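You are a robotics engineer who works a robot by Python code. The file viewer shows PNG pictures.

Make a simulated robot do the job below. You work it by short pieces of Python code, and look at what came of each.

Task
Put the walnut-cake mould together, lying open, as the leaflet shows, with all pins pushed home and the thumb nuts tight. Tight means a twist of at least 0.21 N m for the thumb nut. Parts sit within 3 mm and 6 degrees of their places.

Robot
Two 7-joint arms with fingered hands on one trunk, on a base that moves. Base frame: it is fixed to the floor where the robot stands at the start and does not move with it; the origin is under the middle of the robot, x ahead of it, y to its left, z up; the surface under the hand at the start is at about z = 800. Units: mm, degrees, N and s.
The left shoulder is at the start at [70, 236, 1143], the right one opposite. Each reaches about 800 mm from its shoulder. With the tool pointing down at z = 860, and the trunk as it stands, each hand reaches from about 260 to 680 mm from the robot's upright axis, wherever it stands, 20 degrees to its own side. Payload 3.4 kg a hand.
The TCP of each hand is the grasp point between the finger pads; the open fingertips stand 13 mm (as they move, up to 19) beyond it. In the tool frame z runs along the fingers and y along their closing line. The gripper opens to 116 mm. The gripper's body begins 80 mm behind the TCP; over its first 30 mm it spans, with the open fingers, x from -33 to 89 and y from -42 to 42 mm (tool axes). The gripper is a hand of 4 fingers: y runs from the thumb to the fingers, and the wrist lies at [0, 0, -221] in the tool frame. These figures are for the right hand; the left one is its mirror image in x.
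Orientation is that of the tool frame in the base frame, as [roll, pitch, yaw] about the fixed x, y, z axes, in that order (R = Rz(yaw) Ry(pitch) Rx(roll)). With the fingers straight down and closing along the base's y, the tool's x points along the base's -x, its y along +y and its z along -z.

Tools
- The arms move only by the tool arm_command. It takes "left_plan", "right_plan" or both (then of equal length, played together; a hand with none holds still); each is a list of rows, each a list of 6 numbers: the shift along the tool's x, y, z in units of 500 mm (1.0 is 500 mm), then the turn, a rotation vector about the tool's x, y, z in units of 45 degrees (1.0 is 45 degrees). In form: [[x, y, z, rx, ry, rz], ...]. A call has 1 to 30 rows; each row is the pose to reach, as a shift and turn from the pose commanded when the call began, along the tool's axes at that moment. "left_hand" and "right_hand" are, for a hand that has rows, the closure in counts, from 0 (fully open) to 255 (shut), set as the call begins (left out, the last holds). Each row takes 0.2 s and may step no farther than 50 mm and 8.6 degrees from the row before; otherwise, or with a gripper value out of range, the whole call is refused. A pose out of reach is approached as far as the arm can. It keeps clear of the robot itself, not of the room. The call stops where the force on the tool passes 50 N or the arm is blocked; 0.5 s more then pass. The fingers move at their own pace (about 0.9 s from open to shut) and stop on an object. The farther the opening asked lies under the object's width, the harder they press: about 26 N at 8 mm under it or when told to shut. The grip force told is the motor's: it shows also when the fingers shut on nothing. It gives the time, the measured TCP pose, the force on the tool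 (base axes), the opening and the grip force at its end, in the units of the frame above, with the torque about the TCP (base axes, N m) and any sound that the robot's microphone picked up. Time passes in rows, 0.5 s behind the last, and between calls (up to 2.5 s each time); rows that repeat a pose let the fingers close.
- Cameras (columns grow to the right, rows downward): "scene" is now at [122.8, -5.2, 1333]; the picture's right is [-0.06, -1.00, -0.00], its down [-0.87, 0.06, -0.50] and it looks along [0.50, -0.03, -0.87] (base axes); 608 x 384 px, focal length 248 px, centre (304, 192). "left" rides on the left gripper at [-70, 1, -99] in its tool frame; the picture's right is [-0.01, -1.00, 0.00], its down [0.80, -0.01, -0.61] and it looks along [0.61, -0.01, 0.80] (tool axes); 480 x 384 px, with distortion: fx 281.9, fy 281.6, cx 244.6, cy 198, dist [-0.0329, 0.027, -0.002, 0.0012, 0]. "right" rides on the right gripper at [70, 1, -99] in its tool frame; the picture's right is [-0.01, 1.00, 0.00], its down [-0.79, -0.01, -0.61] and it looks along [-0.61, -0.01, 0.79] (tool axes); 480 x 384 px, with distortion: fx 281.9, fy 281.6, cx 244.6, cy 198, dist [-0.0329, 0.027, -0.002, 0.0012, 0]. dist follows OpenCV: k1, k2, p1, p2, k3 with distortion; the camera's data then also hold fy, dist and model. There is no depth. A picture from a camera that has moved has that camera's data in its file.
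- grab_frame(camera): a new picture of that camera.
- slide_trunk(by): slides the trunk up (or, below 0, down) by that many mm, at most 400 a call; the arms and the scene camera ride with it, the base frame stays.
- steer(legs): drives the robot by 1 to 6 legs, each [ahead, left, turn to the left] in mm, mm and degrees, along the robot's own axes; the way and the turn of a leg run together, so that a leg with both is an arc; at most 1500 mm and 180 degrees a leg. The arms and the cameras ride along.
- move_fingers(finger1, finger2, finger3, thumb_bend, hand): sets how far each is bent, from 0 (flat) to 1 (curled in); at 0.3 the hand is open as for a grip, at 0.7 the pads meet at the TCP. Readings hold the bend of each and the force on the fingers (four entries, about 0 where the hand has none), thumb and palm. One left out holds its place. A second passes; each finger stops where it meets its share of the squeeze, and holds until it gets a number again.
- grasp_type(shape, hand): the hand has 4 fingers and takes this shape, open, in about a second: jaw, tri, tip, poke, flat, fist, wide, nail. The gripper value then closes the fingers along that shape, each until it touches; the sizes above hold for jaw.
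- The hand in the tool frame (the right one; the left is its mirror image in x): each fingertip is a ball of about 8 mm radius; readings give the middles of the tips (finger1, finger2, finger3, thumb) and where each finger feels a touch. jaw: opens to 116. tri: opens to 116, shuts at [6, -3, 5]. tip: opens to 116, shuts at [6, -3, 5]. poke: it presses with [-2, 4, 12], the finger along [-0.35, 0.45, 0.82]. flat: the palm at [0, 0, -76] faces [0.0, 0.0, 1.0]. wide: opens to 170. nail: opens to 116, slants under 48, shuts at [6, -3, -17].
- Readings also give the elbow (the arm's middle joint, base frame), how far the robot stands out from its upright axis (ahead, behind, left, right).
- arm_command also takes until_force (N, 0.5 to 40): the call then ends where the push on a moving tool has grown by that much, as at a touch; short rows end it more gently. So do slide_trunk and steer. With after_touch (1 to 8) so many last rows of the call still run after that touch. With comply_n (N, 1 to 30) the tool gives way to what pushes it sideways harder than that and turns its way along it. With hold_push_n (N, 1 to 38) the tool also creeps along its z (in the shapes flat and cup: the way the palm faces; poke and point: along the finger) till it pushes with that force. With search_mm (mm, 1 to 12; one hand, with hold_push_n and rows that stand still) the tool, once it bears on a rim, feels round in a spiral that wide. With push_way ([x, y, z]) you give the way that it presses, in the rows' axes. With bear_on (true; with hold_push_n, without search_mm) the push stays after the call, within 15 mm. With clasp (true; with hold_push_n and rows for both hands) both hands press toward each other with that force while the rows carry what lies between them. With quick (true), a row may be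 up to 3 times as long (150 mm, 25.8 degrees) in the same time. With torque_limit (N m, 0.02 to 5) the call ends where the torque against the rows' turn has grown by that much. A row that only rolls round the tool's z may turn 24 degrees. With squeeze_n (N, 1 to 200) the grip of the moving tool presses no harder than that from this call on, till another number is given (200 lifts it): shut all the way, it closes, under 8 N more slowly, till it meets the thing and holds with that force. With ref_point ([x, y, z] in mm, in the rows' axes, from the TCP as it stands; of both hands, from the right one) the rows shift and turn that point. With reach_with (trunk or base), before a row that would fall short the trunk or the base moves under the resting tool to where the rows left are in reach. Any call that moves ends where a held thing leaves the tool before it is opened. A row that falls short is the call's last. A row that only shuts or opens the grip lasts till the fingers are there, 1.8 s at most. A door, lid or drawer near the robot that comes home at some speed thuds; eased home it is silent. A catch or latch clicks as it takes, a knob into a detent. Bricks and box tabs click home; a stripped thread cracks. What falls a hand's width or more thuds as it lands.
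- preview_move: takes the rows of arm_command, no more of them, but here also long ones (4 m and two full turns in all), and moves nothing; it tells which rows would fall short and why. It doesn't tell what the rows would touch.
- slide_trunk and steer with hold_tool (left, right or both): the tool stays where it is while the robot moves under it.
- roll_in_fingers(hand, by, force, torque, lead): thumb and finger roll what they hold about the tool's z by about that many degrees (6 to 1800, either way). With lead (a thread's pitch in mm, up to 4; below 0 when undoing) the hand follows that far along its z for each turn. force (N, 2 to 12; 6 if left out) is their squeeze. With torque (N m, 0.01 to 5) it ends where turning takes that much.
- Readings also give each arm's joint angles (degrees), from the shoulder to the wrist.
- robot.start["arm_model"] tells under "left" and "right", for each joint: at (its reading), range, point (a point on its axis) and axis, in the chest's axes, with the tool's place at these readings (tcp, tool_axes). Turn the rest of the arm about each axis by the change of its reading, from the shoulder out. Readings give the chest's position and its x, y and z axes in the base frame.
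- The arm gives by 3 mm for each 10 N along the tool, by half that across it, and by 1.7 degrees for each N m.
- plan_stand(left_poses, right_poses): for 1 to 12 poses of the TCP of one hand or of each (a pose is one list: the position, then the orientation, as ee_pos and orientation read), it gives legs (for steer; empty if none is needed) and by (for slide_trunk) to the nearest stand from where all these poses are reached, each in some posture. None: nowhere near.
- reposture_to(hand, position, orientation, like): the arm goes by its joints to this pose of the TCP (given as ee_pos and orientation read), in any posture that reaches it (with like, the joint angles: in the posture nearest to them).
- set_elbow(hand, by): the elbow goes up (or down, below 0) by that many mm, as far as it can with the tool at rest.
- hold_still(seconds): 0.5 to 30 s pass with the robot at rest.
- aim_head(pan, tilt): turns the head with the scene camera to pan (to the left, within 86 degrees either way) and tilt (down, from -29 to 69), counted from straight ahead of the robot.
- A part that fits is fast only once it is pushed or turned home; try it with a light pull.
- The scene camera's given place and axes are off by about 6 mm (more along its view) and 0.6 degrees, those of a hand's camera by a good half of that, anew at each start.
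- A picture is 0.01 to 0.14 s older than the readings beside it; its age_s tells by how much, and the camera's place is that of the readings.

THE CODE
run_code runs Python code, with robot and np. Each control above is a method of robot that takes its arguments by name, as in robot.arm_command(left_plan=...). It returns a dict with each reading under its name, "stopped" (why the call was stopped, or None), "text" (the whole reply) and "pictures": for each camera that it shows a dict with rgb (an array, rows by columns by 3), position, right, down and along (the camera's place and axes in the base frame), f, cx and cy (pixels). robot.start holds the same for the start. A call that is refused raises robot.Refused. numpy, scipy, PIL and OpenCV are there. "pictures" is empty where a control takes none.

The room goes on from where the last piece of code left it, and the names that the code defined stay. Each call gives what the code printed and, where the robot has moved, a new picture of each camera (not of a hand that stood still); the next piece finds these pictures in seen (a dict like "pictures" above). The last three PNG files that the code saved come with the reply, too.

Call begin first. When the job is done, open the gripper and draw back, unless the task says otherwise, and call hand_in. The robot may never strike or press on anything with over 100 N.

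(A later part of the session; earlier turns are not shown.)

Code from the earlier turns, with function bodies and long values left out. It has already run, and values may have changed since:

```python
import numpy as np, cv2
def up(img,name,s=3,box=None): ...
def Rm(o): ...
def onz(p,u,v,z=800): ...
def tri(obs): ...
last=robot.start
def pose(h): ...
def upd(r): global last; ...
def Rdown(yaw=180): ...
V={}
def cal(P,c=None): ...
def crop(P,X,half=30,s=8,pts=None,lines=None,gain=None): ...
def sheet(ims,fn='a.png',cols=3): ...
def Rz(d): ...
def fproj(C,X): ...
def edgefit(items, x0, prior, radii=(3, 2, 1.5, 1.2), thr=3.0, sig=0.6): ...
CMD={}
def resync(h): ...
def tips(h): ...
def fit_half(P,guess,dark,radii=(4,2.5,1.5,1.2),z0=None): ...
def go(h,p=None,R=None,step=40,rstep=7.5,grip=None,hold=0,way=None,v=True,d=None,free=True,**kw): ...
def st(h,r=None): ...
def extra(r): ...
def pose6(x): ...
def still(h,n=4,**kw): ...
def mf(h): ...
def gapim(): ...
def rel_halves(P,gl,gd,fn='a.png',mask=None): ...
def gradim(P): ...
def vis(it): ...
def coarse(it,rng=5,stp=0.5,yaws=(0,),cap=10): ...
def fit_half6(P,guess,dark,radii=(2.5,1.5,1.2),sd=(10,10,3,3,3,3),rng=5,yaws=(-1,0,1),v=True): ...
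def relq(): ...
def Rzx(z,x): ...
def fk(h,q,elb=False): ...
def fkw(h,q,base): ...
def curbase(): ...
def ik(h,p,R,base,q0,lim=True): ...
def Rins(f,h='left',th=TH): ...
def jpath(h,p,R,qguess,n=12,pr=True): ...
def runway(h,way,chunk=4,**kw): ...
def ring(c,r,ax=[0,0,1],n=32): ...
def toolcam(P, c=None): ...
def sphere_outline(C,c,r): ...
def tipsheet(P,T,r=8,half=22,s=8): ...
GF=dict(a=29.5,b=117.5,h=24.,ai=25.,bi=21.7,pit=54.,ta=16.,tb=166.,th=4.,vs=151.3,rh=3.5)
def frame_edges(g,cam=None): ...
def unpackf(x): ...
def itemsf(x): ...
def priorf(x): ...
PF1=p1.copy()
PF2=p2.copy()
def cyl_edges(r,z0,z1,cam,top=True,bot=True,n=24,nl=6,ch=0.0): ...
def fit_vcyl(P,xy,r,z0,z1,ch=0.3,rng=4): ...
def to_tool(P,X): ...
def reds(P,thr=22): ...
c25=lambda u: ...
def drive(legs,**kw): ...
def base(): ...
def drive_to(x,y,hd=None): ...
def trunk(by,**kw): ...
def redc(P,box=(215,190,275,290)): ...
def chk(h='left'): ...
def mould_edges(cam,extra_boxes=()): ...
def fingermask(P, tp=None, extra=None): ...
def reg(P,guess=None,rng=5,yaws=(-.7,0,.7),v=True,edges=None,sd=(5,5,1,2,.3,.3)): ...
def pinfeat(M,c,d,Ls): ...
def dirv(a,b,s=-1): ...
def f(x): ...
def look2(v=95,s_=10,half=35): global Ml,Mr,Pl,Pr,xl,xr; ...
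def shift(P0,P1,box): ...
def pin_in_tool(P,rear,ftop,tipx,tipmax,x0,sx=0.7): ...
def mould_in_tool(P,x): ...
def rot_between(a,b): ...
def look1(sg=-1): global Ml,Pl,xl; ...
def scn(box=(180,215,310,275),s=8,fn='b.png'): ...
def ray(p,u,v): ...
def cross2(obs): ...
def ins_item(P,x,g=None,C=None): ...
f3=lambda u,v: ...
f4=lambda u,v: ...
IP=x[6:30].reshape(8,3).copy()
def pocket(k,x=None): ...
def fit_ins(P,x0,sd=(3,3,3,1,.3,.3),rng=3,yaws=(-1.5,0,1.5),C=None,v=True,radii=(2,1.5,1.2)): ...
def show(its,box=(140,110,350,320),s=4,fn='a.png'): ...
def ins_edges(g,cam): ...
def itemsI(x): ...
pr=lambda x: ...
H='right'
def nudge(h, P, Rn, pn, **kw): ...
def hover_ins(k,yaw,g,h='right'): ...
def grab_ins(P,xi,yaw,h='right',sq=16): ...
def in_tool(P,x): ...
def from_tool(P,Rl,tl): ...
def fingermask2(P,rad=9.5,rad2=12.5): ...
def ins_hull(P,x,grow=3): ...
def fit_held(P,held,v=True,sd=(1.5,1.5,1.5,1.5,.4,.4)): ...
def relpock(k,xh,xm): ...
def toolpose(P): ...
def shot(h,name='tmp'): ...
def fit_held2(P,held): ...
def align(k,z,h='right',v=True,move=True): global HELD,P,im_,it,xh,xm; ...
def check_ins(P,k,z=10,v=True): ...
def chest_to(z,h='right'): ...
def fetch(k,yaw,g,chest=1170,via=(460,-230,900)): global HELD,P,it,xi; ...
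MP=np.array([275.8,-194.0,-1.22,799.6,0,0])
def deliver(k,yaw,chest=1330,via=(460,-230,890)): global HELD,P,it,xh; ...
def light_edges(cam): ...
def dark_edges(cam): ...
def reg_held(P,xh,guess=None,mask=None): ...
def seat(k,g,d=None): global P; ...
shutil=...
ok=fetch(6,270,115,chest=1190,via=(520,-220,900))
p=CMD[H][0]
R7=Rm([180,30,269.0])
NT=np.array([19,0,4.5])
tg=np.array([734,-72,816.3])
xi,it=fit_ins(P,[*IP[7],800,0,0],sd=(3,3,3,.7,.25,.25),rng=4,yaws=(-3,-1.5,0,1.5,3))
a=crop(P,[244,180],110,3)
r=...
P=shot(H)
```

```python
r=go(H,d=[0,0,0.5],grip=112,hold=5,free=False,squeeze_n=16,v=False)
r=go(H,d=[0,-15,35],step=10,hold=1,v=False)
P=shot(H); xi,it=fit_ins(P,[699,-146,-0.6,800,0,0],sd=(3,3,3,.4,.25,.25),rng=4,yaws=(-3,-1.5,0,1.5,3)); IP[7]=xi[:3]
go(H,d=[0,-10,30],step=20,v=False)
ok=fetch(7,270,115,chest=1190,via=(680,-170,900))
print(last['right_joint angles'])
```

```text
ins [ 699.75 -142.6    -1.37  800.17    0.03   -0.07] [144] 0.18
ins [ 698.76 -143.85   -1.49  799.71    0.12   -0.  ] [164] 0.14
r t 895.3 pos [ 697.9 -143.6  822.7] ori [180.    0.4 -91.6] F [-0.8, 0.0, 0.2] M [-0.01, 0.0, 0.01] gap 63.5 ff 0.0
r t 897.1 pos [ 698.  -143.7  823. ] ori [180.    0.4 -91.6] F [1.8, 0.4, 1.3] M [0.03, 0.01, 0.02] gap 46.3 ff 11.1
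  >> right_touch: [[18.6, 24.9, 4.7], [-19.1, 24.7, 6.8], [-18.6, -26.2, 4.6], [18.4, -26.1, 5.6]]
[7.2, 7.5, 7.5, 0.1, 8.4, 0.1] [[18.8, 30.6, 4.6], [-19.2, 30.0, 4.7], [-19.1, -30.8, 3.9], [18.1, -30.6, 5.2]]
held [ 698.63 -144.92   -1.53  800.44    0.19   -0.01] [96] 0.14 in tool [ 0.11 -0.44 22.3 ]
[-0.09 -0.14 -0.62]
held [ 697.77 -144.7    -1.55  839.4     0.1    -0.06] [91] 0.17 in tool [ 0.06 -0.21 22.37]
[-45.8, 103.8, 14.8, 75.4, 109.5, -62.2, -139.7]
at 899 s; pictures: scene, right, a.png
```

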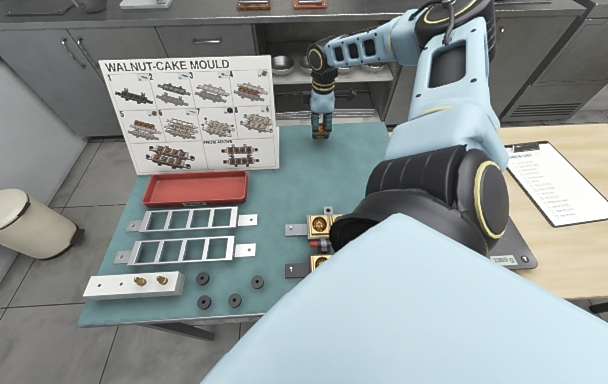

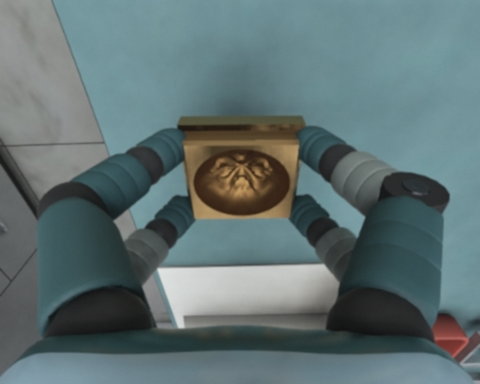

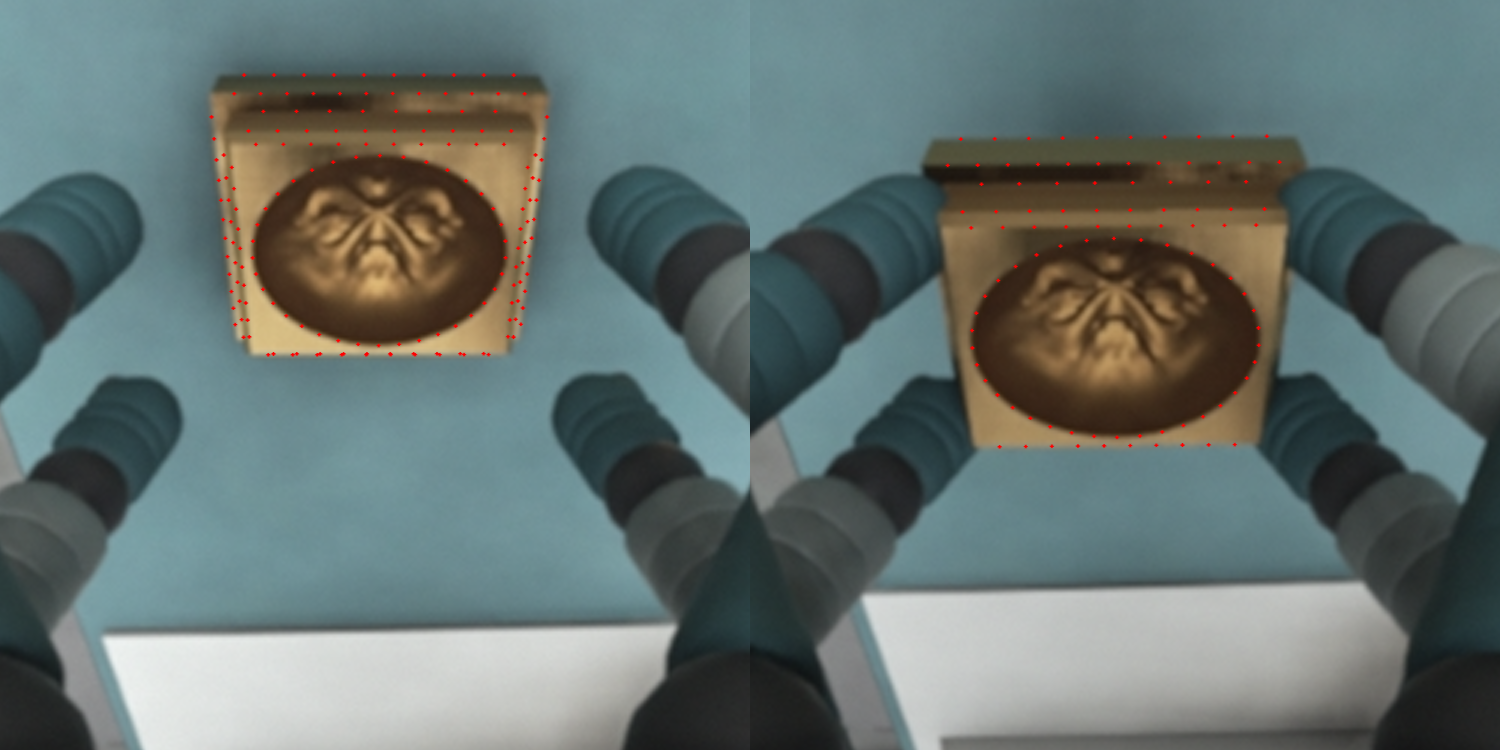

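```python
d,dy=deliver(6,270,chest=1320,via=(500,-220,890))
print(last['right_joint angles'],last['right_elbow'])
```

```text
trunk [-11.4, -91.5, 1321.3] None [-828.0, 112.0]
held [ 378.41 -223.33   -1.22  832.67   -0.39   -0.12] [89] 0.11 in tool [ 0.12  0.01 22.44]
reg [ 274.97 -192.59   -1.26  798.25    0.05    0.12] [130] 0.16
   rel [-0.13 -1.69 34.69] 0.03 tool [ 0.15 -0.   22.42] tilt [-0.46 -0.27]
reg [ 275.29 -193.84   -1.27  799.16    0.      0.19] [124] 0.11
   rel [ 0.56  0.22 23.48] -0.06 tool [ 0.06 -0.01 22.55] tilt [-0.48 -0.3 ]
reg [ 275.29 -193.83   -1.27  799.15    0.      0.19] [124] 0.11
   rel [ 0.57  0.22 23.48] -0.09 tool [ 0.06 -0.02 22.56] tilt [-0.47 -0.32]
reg [ 275.13 -194.12   -1.17  799.17    0.1     0.12] [126] 0.14
   rel [-0.41  0.7  23.12] -0.1 tool [ 0.08 -0.02 22.56] tilt [-0.49 -0.39]
reg [ 275.13 -194.12   -1.17  799.18    0.1     0.12] [125] 0.13
   rel [-0.4   0.7  23.12] -0.12 tool [ 0.08 -0.03 22.56] tilt [-0.49 -0.4 ]
reg [ 275.43 -194.78   -1.15  799.44    0.06    0.12] [120] 0.13
   rel [-0.46  0.12 21.83] 0.11 tool [ 0.08 -0.01 22.42] tilt [-0.36 -0.41]
[-56.5, 12.3, 26.7, 127.9, 29.5, -77.6, -140.6] [143.5, -390.9, 1153.1]
at 909 s; pictures: scene, right, left, a.png
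```

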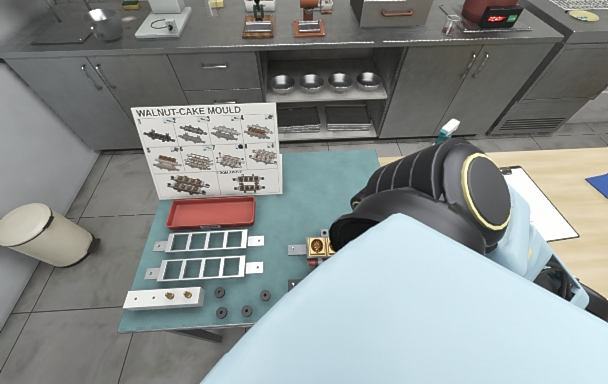

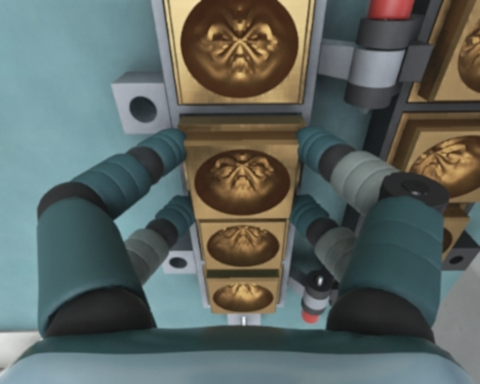

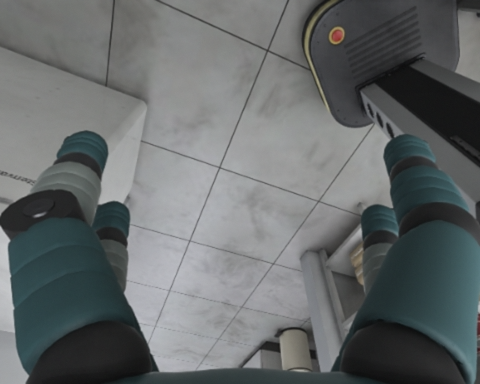

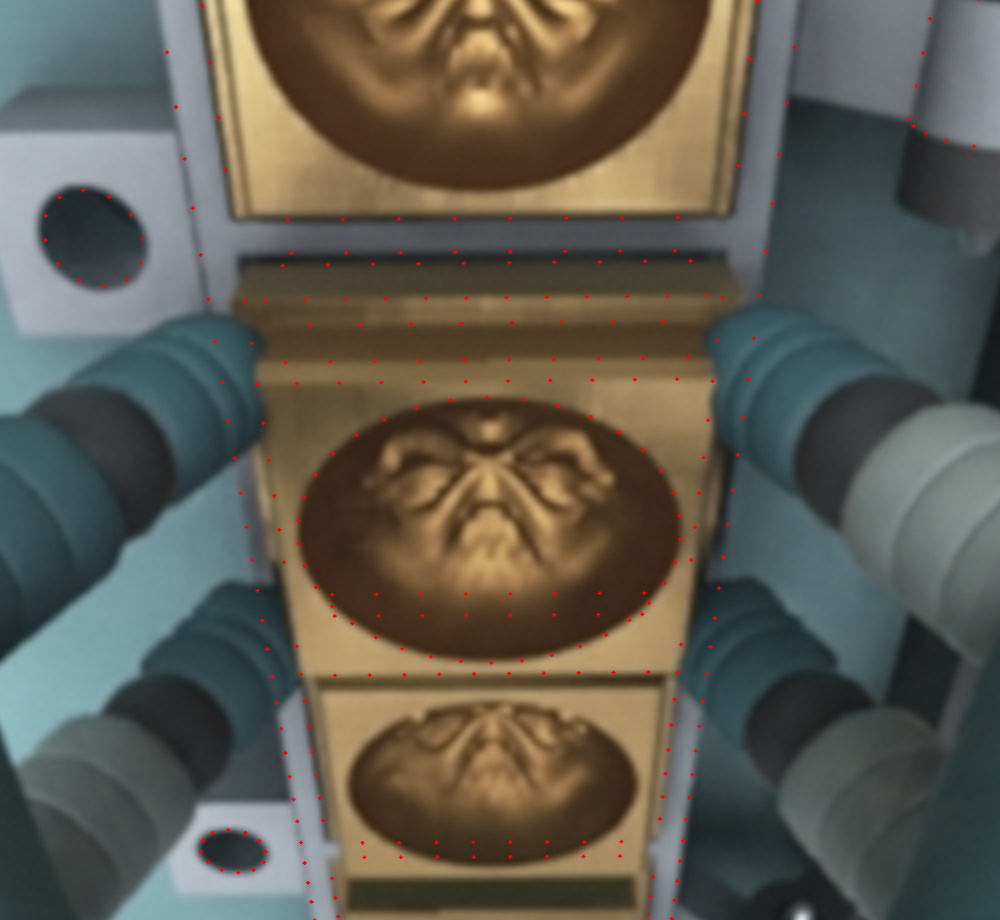

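```python
seat(6,118,d*0.6)
```

```text
r t 912.3 pos [ 380.4 -222.9  834.9] ori [179.9   0.1 -91.3] F [-1.4, -0.4, 0.8] M [0.01, 0.09, 0.05] gap 45.1 ff 16.1
  >> right_touch: [[19.1, 25.2, 4.0], [-19.0, 26.0, 5.3], [-18.6, -24.9, 3.3], [17.4, -24.5, 4.0]]
  >> stopped in row 13 (right hand): force reached
reg [ 275.23 -193.11   -1.16  799.09    0.02    0.16] [105] 0.16
   rel [ 0.56 -0.21 13.81] 0.0 tool [ 0.05  0.1  22.4 ] tilt [-0.19 -0.28]
reg [ 274.48 -194.35   -1.23  799.02    0.04    0.11] [173] 0.13
pocket 6 rel [ 0.49  0.53 10.5 ] -0.0 tilt [ 0.25 -0.01] [109] 0.12
at 915 s; pictures: scene, right, a.png
```

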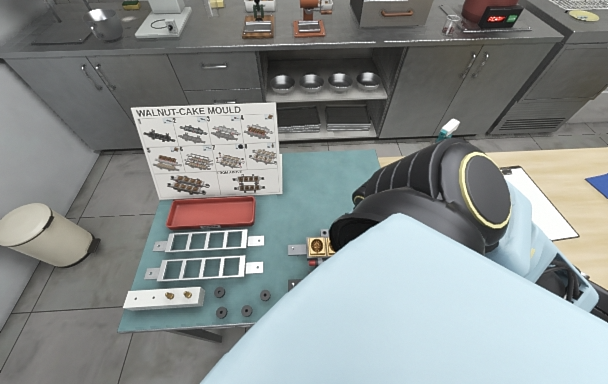

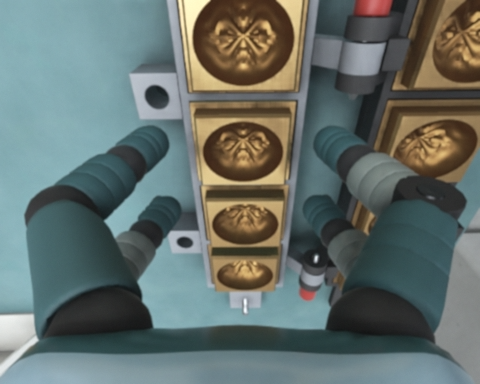

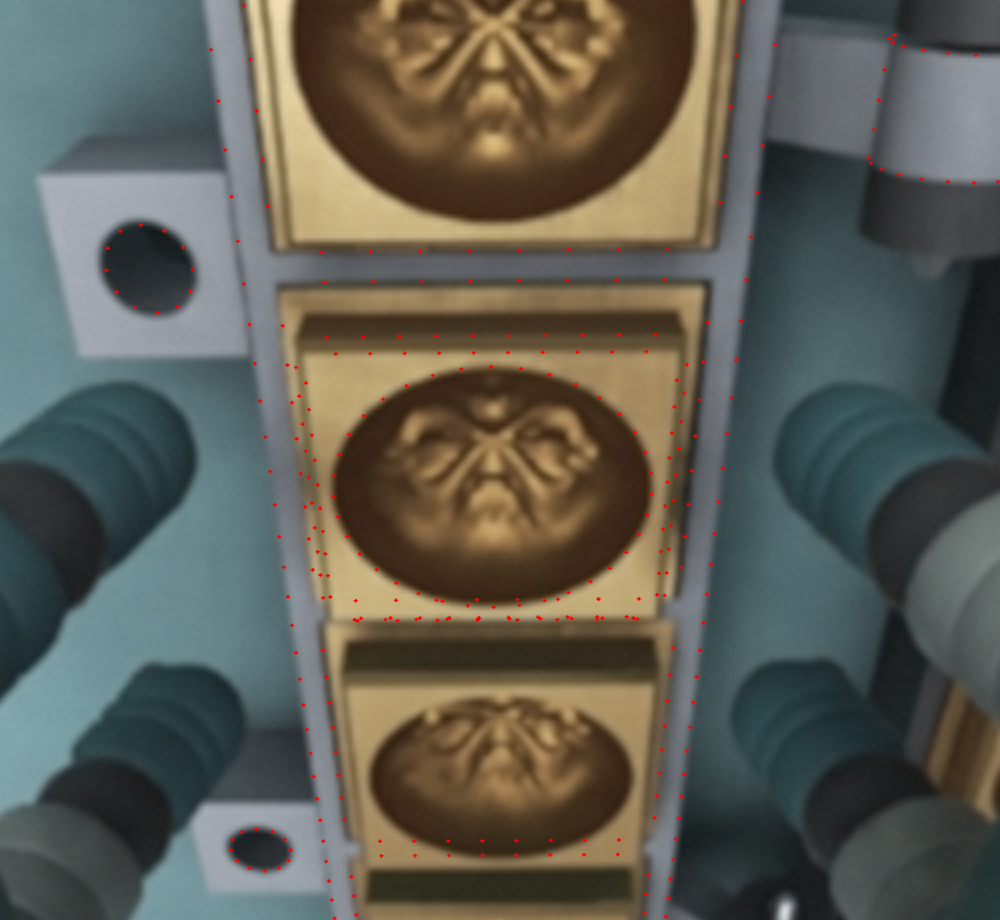

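```python
p=CMD[H][0]; go(H,[400,-250,990],Rdown(235),step=30,grip=0)
upd(robot.aim_head(pan=0,tilt=58))
b=base(); r=drive([[0,0,-b[2]]])
drive_to(-70,-95,0)
print(pose('right')[0],last['right_joint angles'],last['right_elbow']); print(pose('left')[0],last['left_joint angles'])
```

```text
r t 916.3 pos [ 397.9 -244.4  963.9] ori [ 179.8    0.3 -117.9] F [-0.5, -0.7, 1.1] M [-0.01, 0.0, 0.0] gap 115.7 ff 0.1
  >> right hand out of reach, approached as far as the arm can: row 5 (row 5: joint 4 at its end (1 is at the shoulder); short by 27.0 mm and 7.0 degrees)
base [-9.0, -91.6, 0.5] stop None [419.0, 263.0, 576.0, 493.0]
base [-71.5, -92.6, 0.5] stop None [421.0, 263.0, 576.0, 493.0]
[  72.1 -506.8  963.3] [-52.6, 5.5, 49.5, 143.9, 41.4, -102.1, -123.4] [-203.8, -380.9, 1141.7]
[ 255.   250.1 1169.8] [95.0, 92.6, -79.9, 131.8, -80.1, 101.4, -79.4]
at 922 s; pictures: scene, right, left
```

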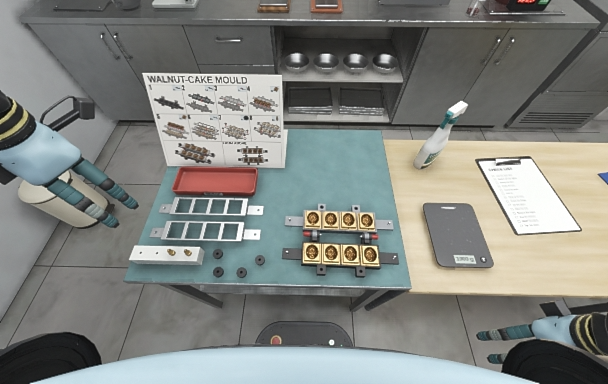

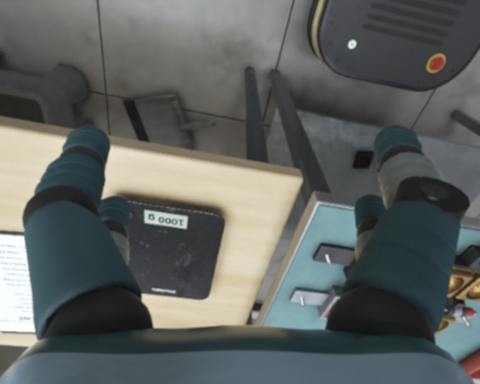

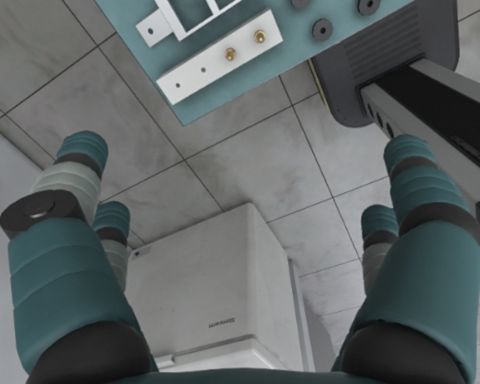

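```python
r=upd(robot.reposture_to(hand='right',position=[290,-480,1060],orientation=[180,0,-120],like=[60,70,-75,120,70,-85,-110])); resync('right'); st('right'); print(r['right_joint angles'])
trunk(-100)
H='left'
r=go(H,[378,200,930],Rdown(90),step=40,hold=1,grip=0,squeeze_n=16)
print(last['left_joint angles'],last['left_elbow'])
P=shot(H,'Q1'); up(P['rgb'],'a.png',2)
r=go(H,[330,215,860],Rm([180,-25,0+170]),step=40,hold=1) if False else None
print(PF1,PF2)
```

```text
r t 925.4 pos [ 291.3 -480.6 1060.7] ori [ 179.9    0.1 -119.9] F [-0.6, 0.4, -0.5] M [-0.01, -0.03, -0.01] gap 115.7 ff 0.0
[34.5, 95.6, -43.6, 122.7, 89.3, -79.8, -120.3]
trunk [-71.3, -95.5, 1220.5] None [-728.0, 212.0]
l t 930.4 pos [377.1 199.5 929.9] ori [-179.9    0.1   89.9] F [0.6, 0.0, 0.9] M [-0.01, 0.02, 0.0] gap 115.5 ff 0.2
[80.4, 65.1, -91.0, 106.8, -96.6, 81.9, -138.5] [131.1, 380.2, 1198.6]
[335.98 211.14   0.03] [418.92 211.18   0.01]
at 930 s; pictures: scene, right, left, a.png
```

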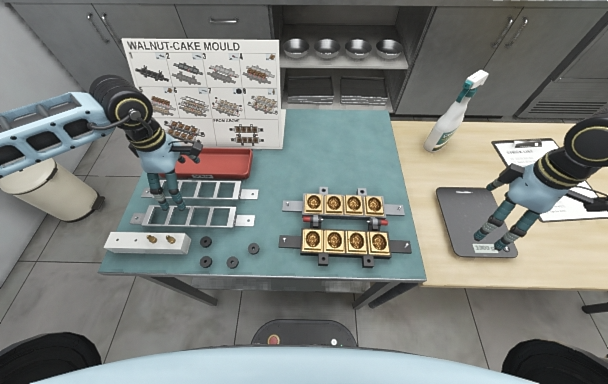

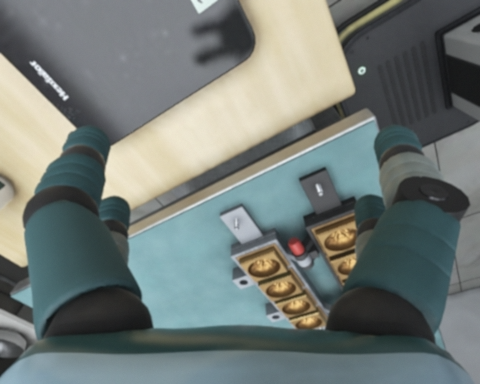

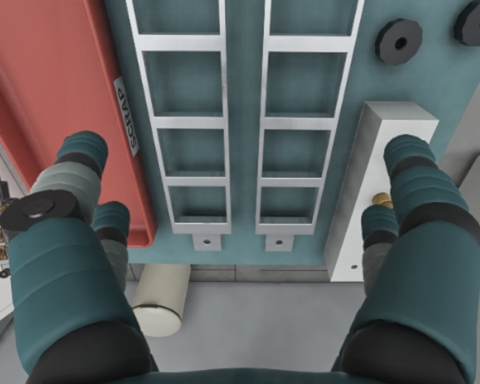

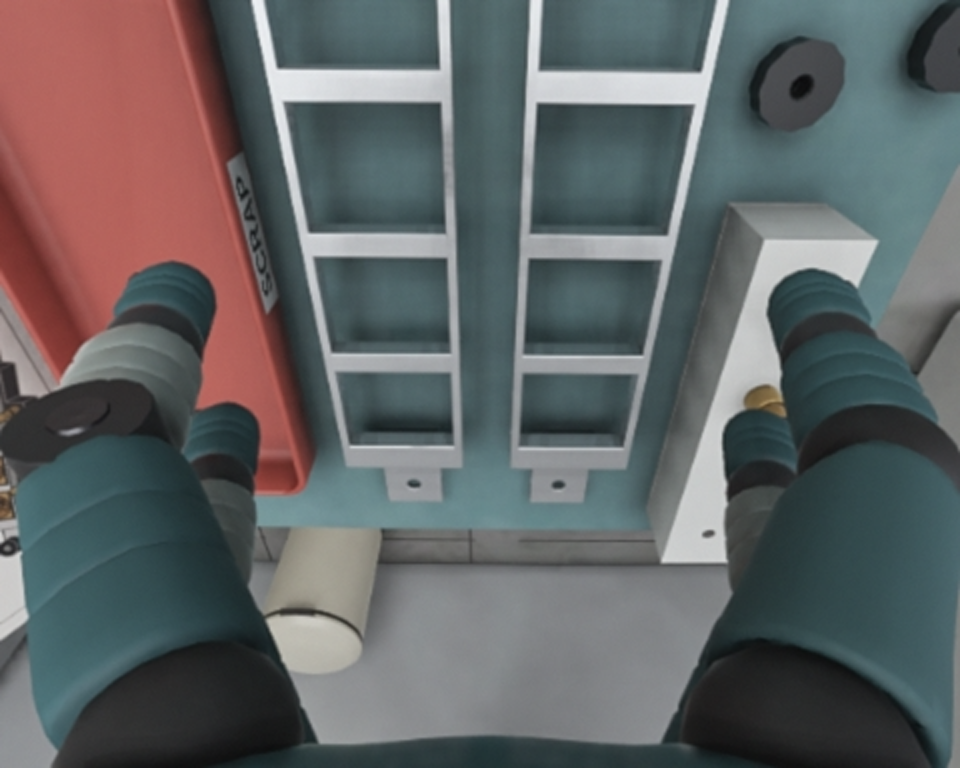

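```python
Q1=V['Q1']; C=cal(Q1)
def reg_frame(P,x0,sd=(3,3,1,.7,.2,.2),rng=3,yaws=(-.5,0,.5),E=None,v=True,radii=(2,1.5,1.2)):
    C=cal(P); x0=np.array(x0,float); E0,bx,cy=frame_edges(GF); E=E0 if E is None else E
    it=lambda x:[(P,C,E,*pose6(x),bx,cy)]
    if rng:
        s,d,yw=coarse(it(x0)[0],rng,yaws=yaws,cap=25); x0[:2]+=d[:2]; x0[2]+=yw
    x,info=edgefit(it,x0,lambda x:(x-x0)/np.array(sd),radii=radii)
    if v: print('frame',x,info['n'],round(info['mad'],2))
    return x,it(x)[0]
xf1,i1=reg_frame(Q1,[*PF1,800,0,0]); xf2,i2=reg_frame(Q1,[*PF2,800,0,0])
print('block top',onz(C,763/2,240/2,839),onz(C,879/2,240/2,839),'foot',onz(C,727/2,204/2,800),onz(C,647/2,520/2,800))
print('nut',onz(C,803/2,87/2,812.5))
for z in (815,825,835): print('tray rim',z,onz(C,168/2,0,z),onz(C,200/2,0,z),onz(C,300/2,485/2,z))
print('tray foot',onz(C,208/2,0,800),onz(C,316/2,450/2,800))
r=go(H,[378,130,930],step=40,grip=100,hold=4)
P=shot(H,'Q2'); T=toolcam(P)
def onx(T,u,v,x): d=ray(T,u,v); return T['position']+d*(x-T['position'][0])/d[0]
print(P['tips']); up(P['rgb'],'a.png',2)
```

```text
frame [335.03 211.19   0.01 799.63  -0.02  -0.  ] [165] 0.15
frame [418.09 211.24   0.02 799.57  -0.03  -0.01] [165] 0.11
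block top [280.15 201.77 839.  ] [239.48 201.37 839.  ] foot [279.55 202.45 800.  ] [276.74 397.31 800.  ]
nut [269.64 158.35 812.5 ]
tray rim 815 [476.29 135.95 815.  ] [466.36 135.79 815.  ] [477.72 352.61 815.  ]
tray rim 825 [471.58 135.49 825.  ] [462.12 135.33 825.  ] [472.94 341.95 825.  ]
tray rim 835 [466.87 135.02 835.  ] [457.87 134.88 835.  ] [468.16 331.3  835.  ]
tray foot [470.07 136.43 800.  ] [470.36 340.42 800.  ]
l t 932.5 pos [376.3 131.7 929.2] ori [-179.9    0.1   89.9] F [0.2, -0.1, -0.1] M [-0.02, 0.03, 0.01] gap 71.4 ff 0.0
[[-18.2  43.3   4.6]
 [ 19.4  43.8   5.7]
 [ 18.6 -43.7   5.1]
 [-19.6 -42.3   4.8]]
at 933 s; pictures: scene, left, a.png
```

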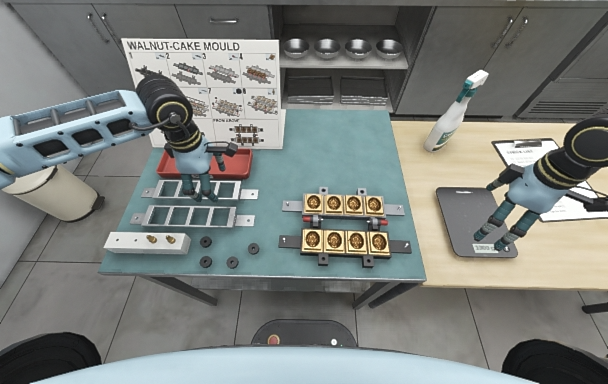

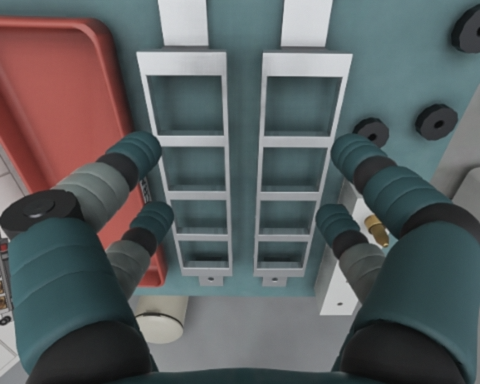

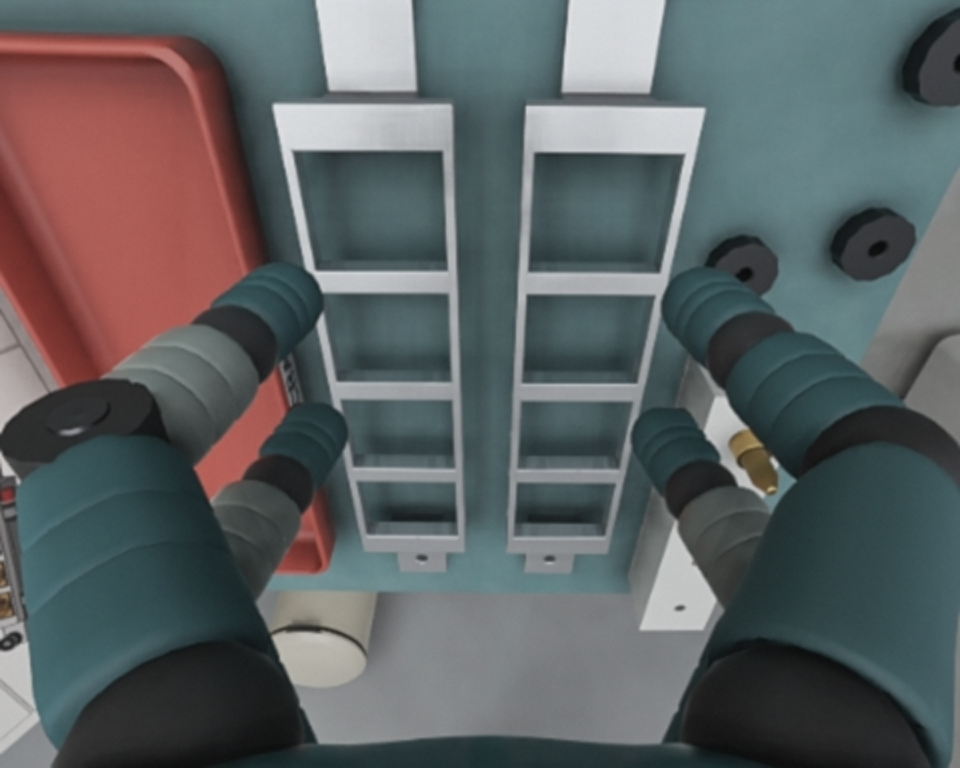

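```python
for nm,(u,v) in dict(tipc=(697,305),tiplow=(700,266),d1=(740,283),d2=(775,315),m1=(830,338),m2=(880,385),k=(930,420),k2=(958,455)).items():
    print(nm,onx(T,u/2,v/2,-19))
C2=cal(V['Q2'])
# tray rim: same straight edge seen from two heights/positions -> use corner
print('tray corner',tri([(C,300/2,488/2),(C2,322/2,570/2)]))
sheet([crop(P,[291,135],22,16,gain=0.8),crop(Q1,[298,118],22,16,gain=0.8)],cols=2)
Rf,tf=pose6(xf1)
for z in (24,20,19,18,15,13): print(z,fproj(C2,(Rf@np.array([[0,-54*1.5+22.2,z]]).T).T+tf),fproj(C,(Rf@np.array([[0,54*-.5+22.2,z]]).T).T+tf))
```

```text
tipc [-19.   -41.84   2.99]
tiplow [-19.   -47.89  21.51]
d1 [-19.   -54.15  13.16]
d2 [-19.   -56.25  -0.69]
m1 [-19.   -63.19  -9.08]
m2 [-19.   -64.53 -23.7 ]
k [-19.   -67.29 -32.63]
k2 [-19.   -66.47 -40.34]
tray corner (array([471.27, 337.94, 831.13]), [[-0.8, 0.2], [0.6, -0.2]])
24 [[297.71 135.69]] [[298.97 117.08]]
20 [[296.97 133.48]] [[298.17 115.07]]
19 [[296.79 132.94]] [[297.97 114.57]]
18 [[296.61 132.4 ]] [[297.78 114.08]]
15 [[296.08 130.81]] [[297.2  112.63]]
13 [[295.73 129.77]] [[296.82 111.69]]
at 933 s; pictures: a.png
```

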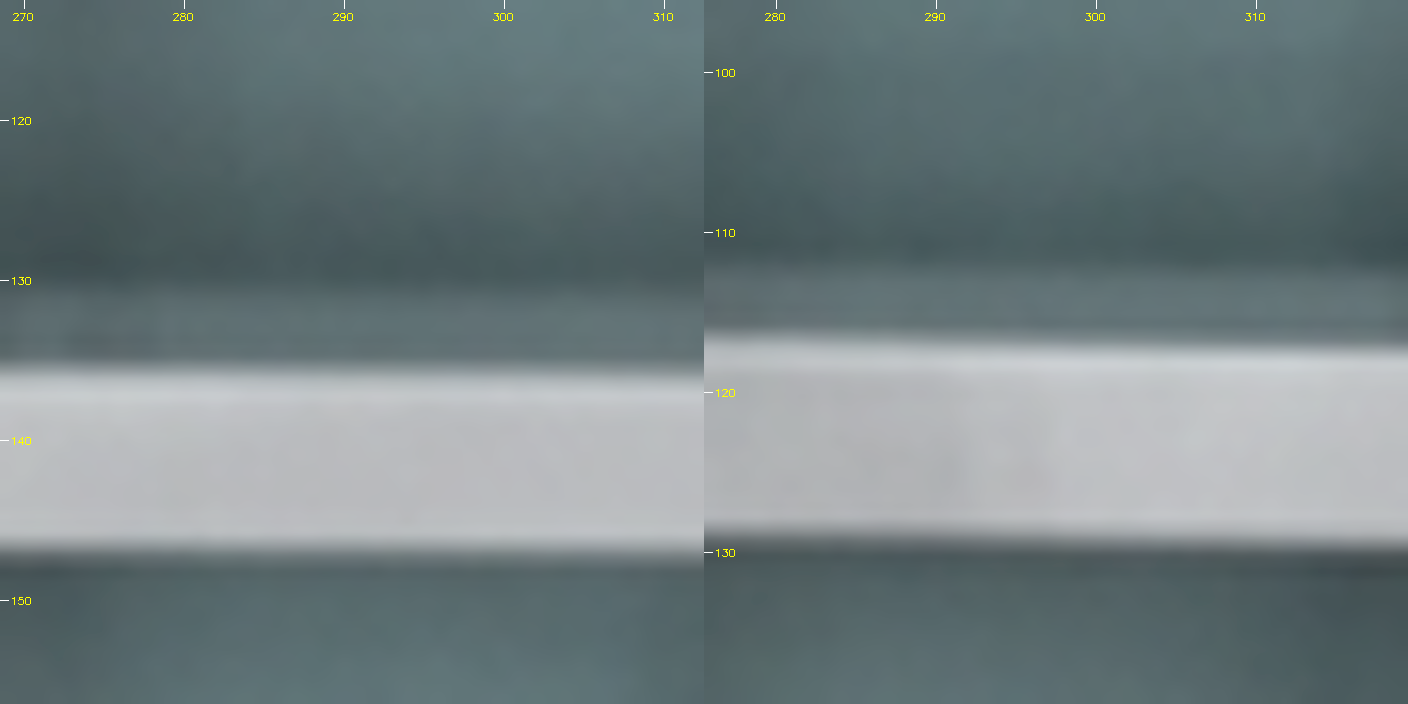

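```python
GF['h']=24.0
def hover_frame(F,off,z=862,g=110,yaw=90):
    R=Rdown(yaw+F[2]); c=np.array([F[0],F[1],0])+Rz(F[2])@[0,off,0]
    go(H,[c[0],c[1],905],R,step=40,grip=g,v=False)
    go(H,[c[0],c[1],z],step=20,hold=2,v=False)
    P=shot(H); xf,it=reg_frame(P,[*F[:3],799.6,0,0]); return P,xf,it
def grab_frame_(P,xf,off,du=0,yaw=90,sq=16,dz=25.5):
    c=np.array([xf[0],xf[1],0])+Rz(xf[2])@[du,off,0]; zt=0.5*xf[3]+399.8
    nudge(H,P,Rdown(yaw+xf[2]),[c[0],c[1],zt+dz+14],step=10,v=False)
    r=go(H,d=[0,0,-14],step=2,until_force=3,hold=1)
    if r.get('stopped'): return False
    r=go(H,d=[0,0,0],grip=255,squeeze_n=sq,hold=6,free=False); print(r[H+'_finger forces'],tips(H).tolist()); return True
P,xf,it=hover_frame(xf1,-52,z=880,g=110); print(last['left_finger_gap'])
a=show([it],(60,0,420,380),2,None)
ok=grab_frame_(P,xf,-52)
P=shot(H); x2,it=reg_frame(P,xf,rng=1); sheet([a,show([it],(60,0,420,380),2,None)],cols=2)
```

```text
frame [335.5  212.11  -0.03 799.95   0.12  -0.03] [187] 0.18
66.1
l t 937.6 pos [337.1 160.6 824.9] ori [180.    0.   90.1] F [-0.4, -0.6, 0.1] M [0.0, -0.04, -0.03] gap 66.1 ff 0.0
l t 939.3 pos [336.3 162.  824.2] ori [180.    0.   90.2] F [0.5, -1.3, 0.7] M [-0.02, -0.01, -0.02] gap 52.9 ff 16.0
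  >> left_touch: [[-19.3, 30.1, 4.7], [18.5, 30.4, 3.7], [19.9, -28.9, 5.3], [-19.4, -28.8, 4.3]]
[14.6, 14.1, 13.7, 0.0, 15.0, 0.0] [[-18.7, 35.1, 4.7], [19.1, 35.3, 4.5], [18.8, -33.5, 4.3], [-18.7, -33.7, 4.0]]
frame [336.71 210.96   0.1  799.4    0.04   0.03] [146] 0.18
at 939 s; pictures: scene, left, a.png
```

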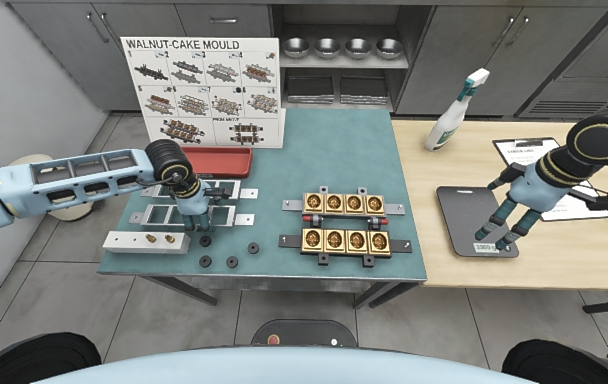

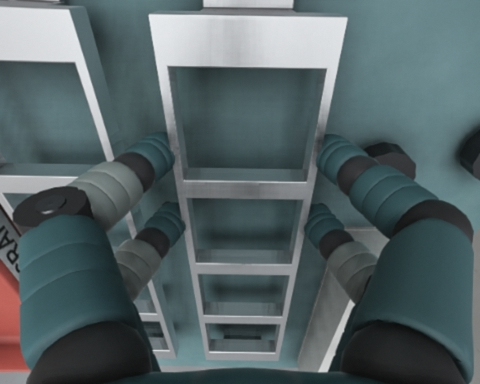

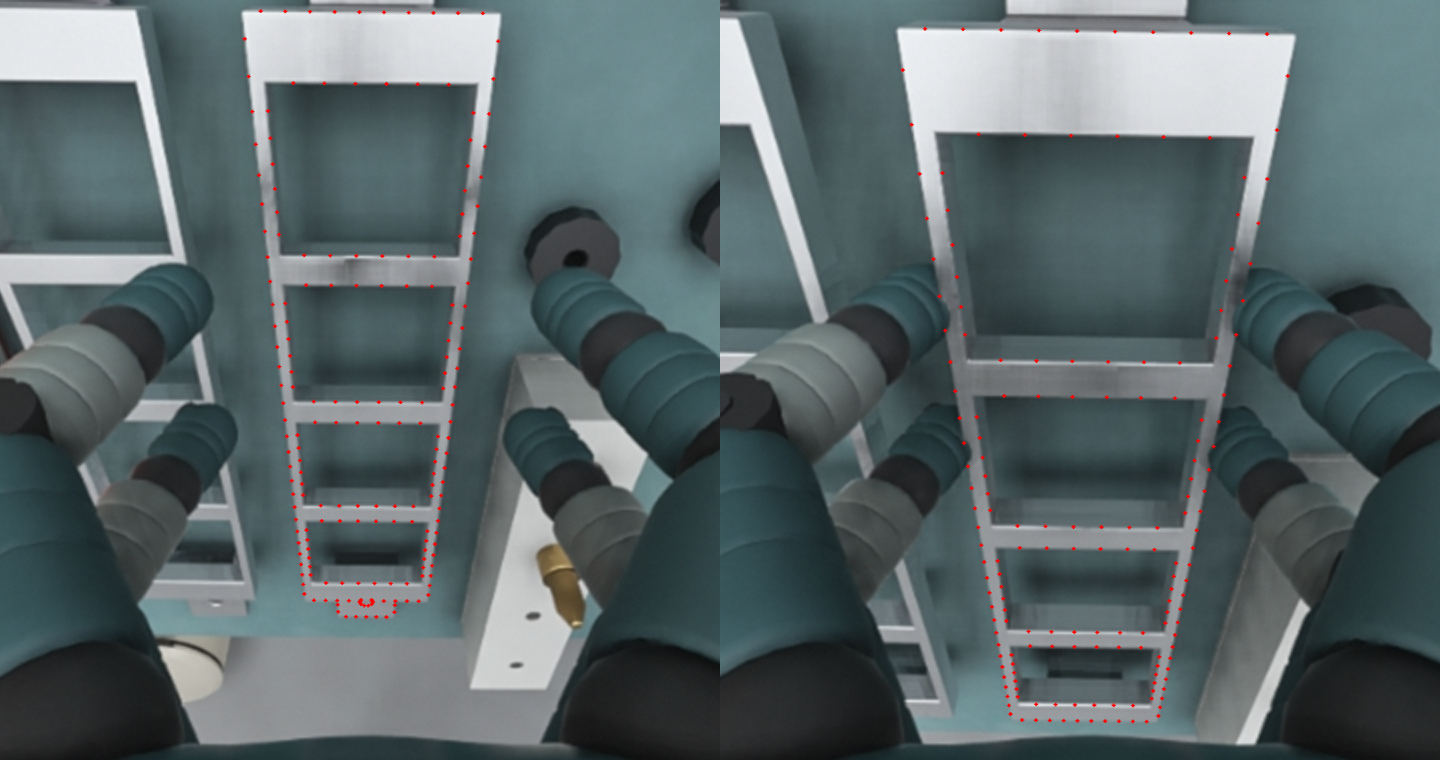

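```python
r=go(H,d=[0,0,6],step=3,hold=2); print(mf(H))
r=go(H,d=[0,-60,0],step=12,until_force=3,v=False)
r=go(H,d=[0,0,-8],step=1,until_force=2.5,free=False)
r=go(H,d=[0,0,0.3],grip=110,hold=4,free=False,v=False)
r=go(H,d=[0,0,25],step=8,v=False)
F=np.array([336.2,151.3,0.1])
P,xf,it=hover_frame(F,0,z=862,g=110)
a=show([it],(60,0,420,380),2,None)
ok=grab_frame_(P,xf,0)
P=shot(H,'FG1'); x2,it=reg_frame(P,xf,rng=1); sheet([a,show([it],(60,0,420,380),2,None)],cols=2); HF=in_tool(P,x2); print(HF)
```

```text
l t 940.2 pos [336.2 161.9 830.6] ori [180.    0.1  90.2] F [-0.3, -0.5, -1.6] M [-0.06, -0.02, -0.02] gap 52.9 ff 16.1
  >> left_touch: [[-18.8, 29.6, 4.2], [18.8, 29.8, 4.4], [18.6, -29.3, 4.3], [-18.8, -28.7, 4.2]]
[-0.52  0.14 -1.46]
l t 945.4 pos [336.7 100.  823.4] ori [-180.    -0.4   90.4] F [0.2, 0.3, -1.5] M [0.0, 0.0, 0.02] gap 52.9 ff 15.8
  >> left_touch: [[-18.9, 28.9, 4.7], [19.4, 30.7, 4.2], [18.7, -29.3, 4.7], [-19.0, -28.7, 3.8]]
  >> stopped in row 8 (left hand): force reached
frame [336.77 150.68   0.12 799.21   0.06  -0.01] [154] 0.22
l t 953.5 pos [336.8 151.2 825. ] ori [-179.9    0.1   90.3] F [-0.1, -0.2, 0.3] M [0.02, -0.03, 0.0] gap 65.2 ff 0.1
l t 955.2 pos [336.7 151.3 824.9] ori [180.    0.   89.9] F [-1.8, 0.8, 0.6] M [0.01, -0.02, 0.1] gap 53.2 ff 16.4
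  >> left_touch: [[-18.7, 30.7, 5.2], [19.1, 28.8, 4.9], [18.5, -29.7, 5.5], [-18.9, -28.7, 4.0]]
[14.2, 14.0, 14.0, 0.0, 15.6, 0.0] [[-19.4, 34.5, 5.2], [19.6, 34.5, 5.3], [19.6, -35.3, 5.0], [-19.2, -34.3, 3.8]]
frame [334.48 151.76   0.08 799.45   0.04   0.  ] [106] 0.19
(array([[ 0.,  1., -0.],
       [ 1., -0., -0.],
       [-0., -0., -1.]]), array([ 1.5 , -0.38, 24.82]))
at 955 s; pictures: scene, left, a.png
```

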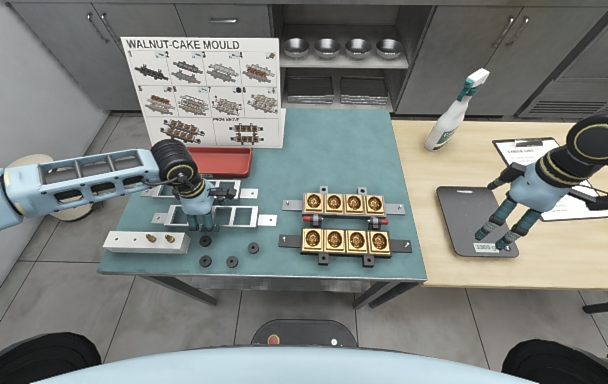

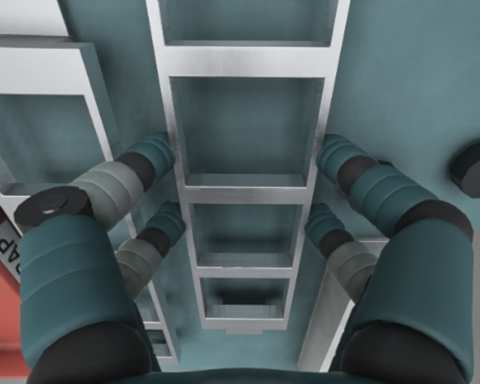

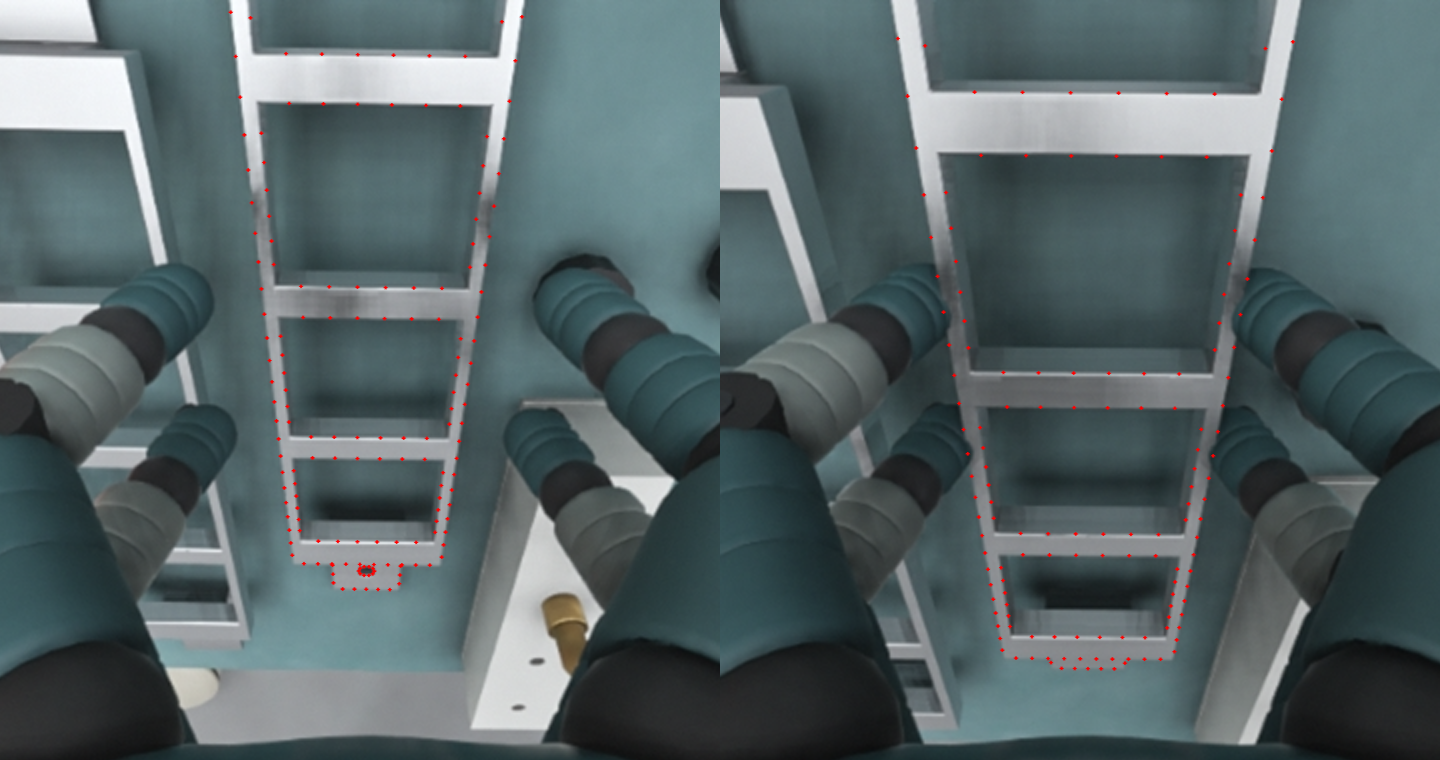

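```python
r=go(H,d=[0,0,65],step=10,v=False)
Rt=Rdown(90+MP[2]); c=np.array([MP[0],MP[1],0])-Rt@HF[1]*[1,1,0]
r=go(H,[336,-120,892],step=30,v=False)
r=go(H,[c[0],c[1],890],Rt,step=25,v=False)
r=go(H,[c[0],c[1],858],step=10,hold=2,until_force=3)
print(last['left_joint angles'],last['left_elbow'])
r=go('right',[273,-420,885],Rdown(269),step=25,hold=2)
print(last['right_joint angles'],last['right_elbow'])
Pl=shot('left','FL'); Pr=shot('right','FR'); up(Pl['rgb'],'a.png',2); up(Pr['rgb'],'b.png',2)
```

```text
l t 963.1 pos [ 275.8 -195.   858.2] ori [179.7  -0.3  88.8] F [0.2, 0.2, -2.6] M [-0.02, 0.0, -0.01] gap 52.7 ff 15.8
  >> left_touch: [[-19.6, 30.3, 4.8], [18.9, 30.4, 4.9], [18.8, -29.4, 4.8], [-19.2, -29.3, 3.5]]
[72.2, -2.4, -98.0, 87.1, -108.0, 82.4, -89.8] [251.4, 105.8, 1130.7]
r t 964.8 pos [ 271.  -420.6  882.2] ori [179.9   0.3 -91.1] F [-1.1, -0.4, -0.8] M [0.06, 0.01, -0.01] gap 115.7 ff 0.0
  >> left_touch: [[-18.3, 30.0, 4.7], [18.3, 30.6, 5.4], [19.1, -29.2, 5.0], [-19.7, -29.4, 3.9]]
[27.8, 85.6, -49.3, 128.3, 73.4, -75.7, -135.2] [39.1, -600.7, 1189.2]
at 965 s; pictures: scene, right, left, a.png, b.png
```

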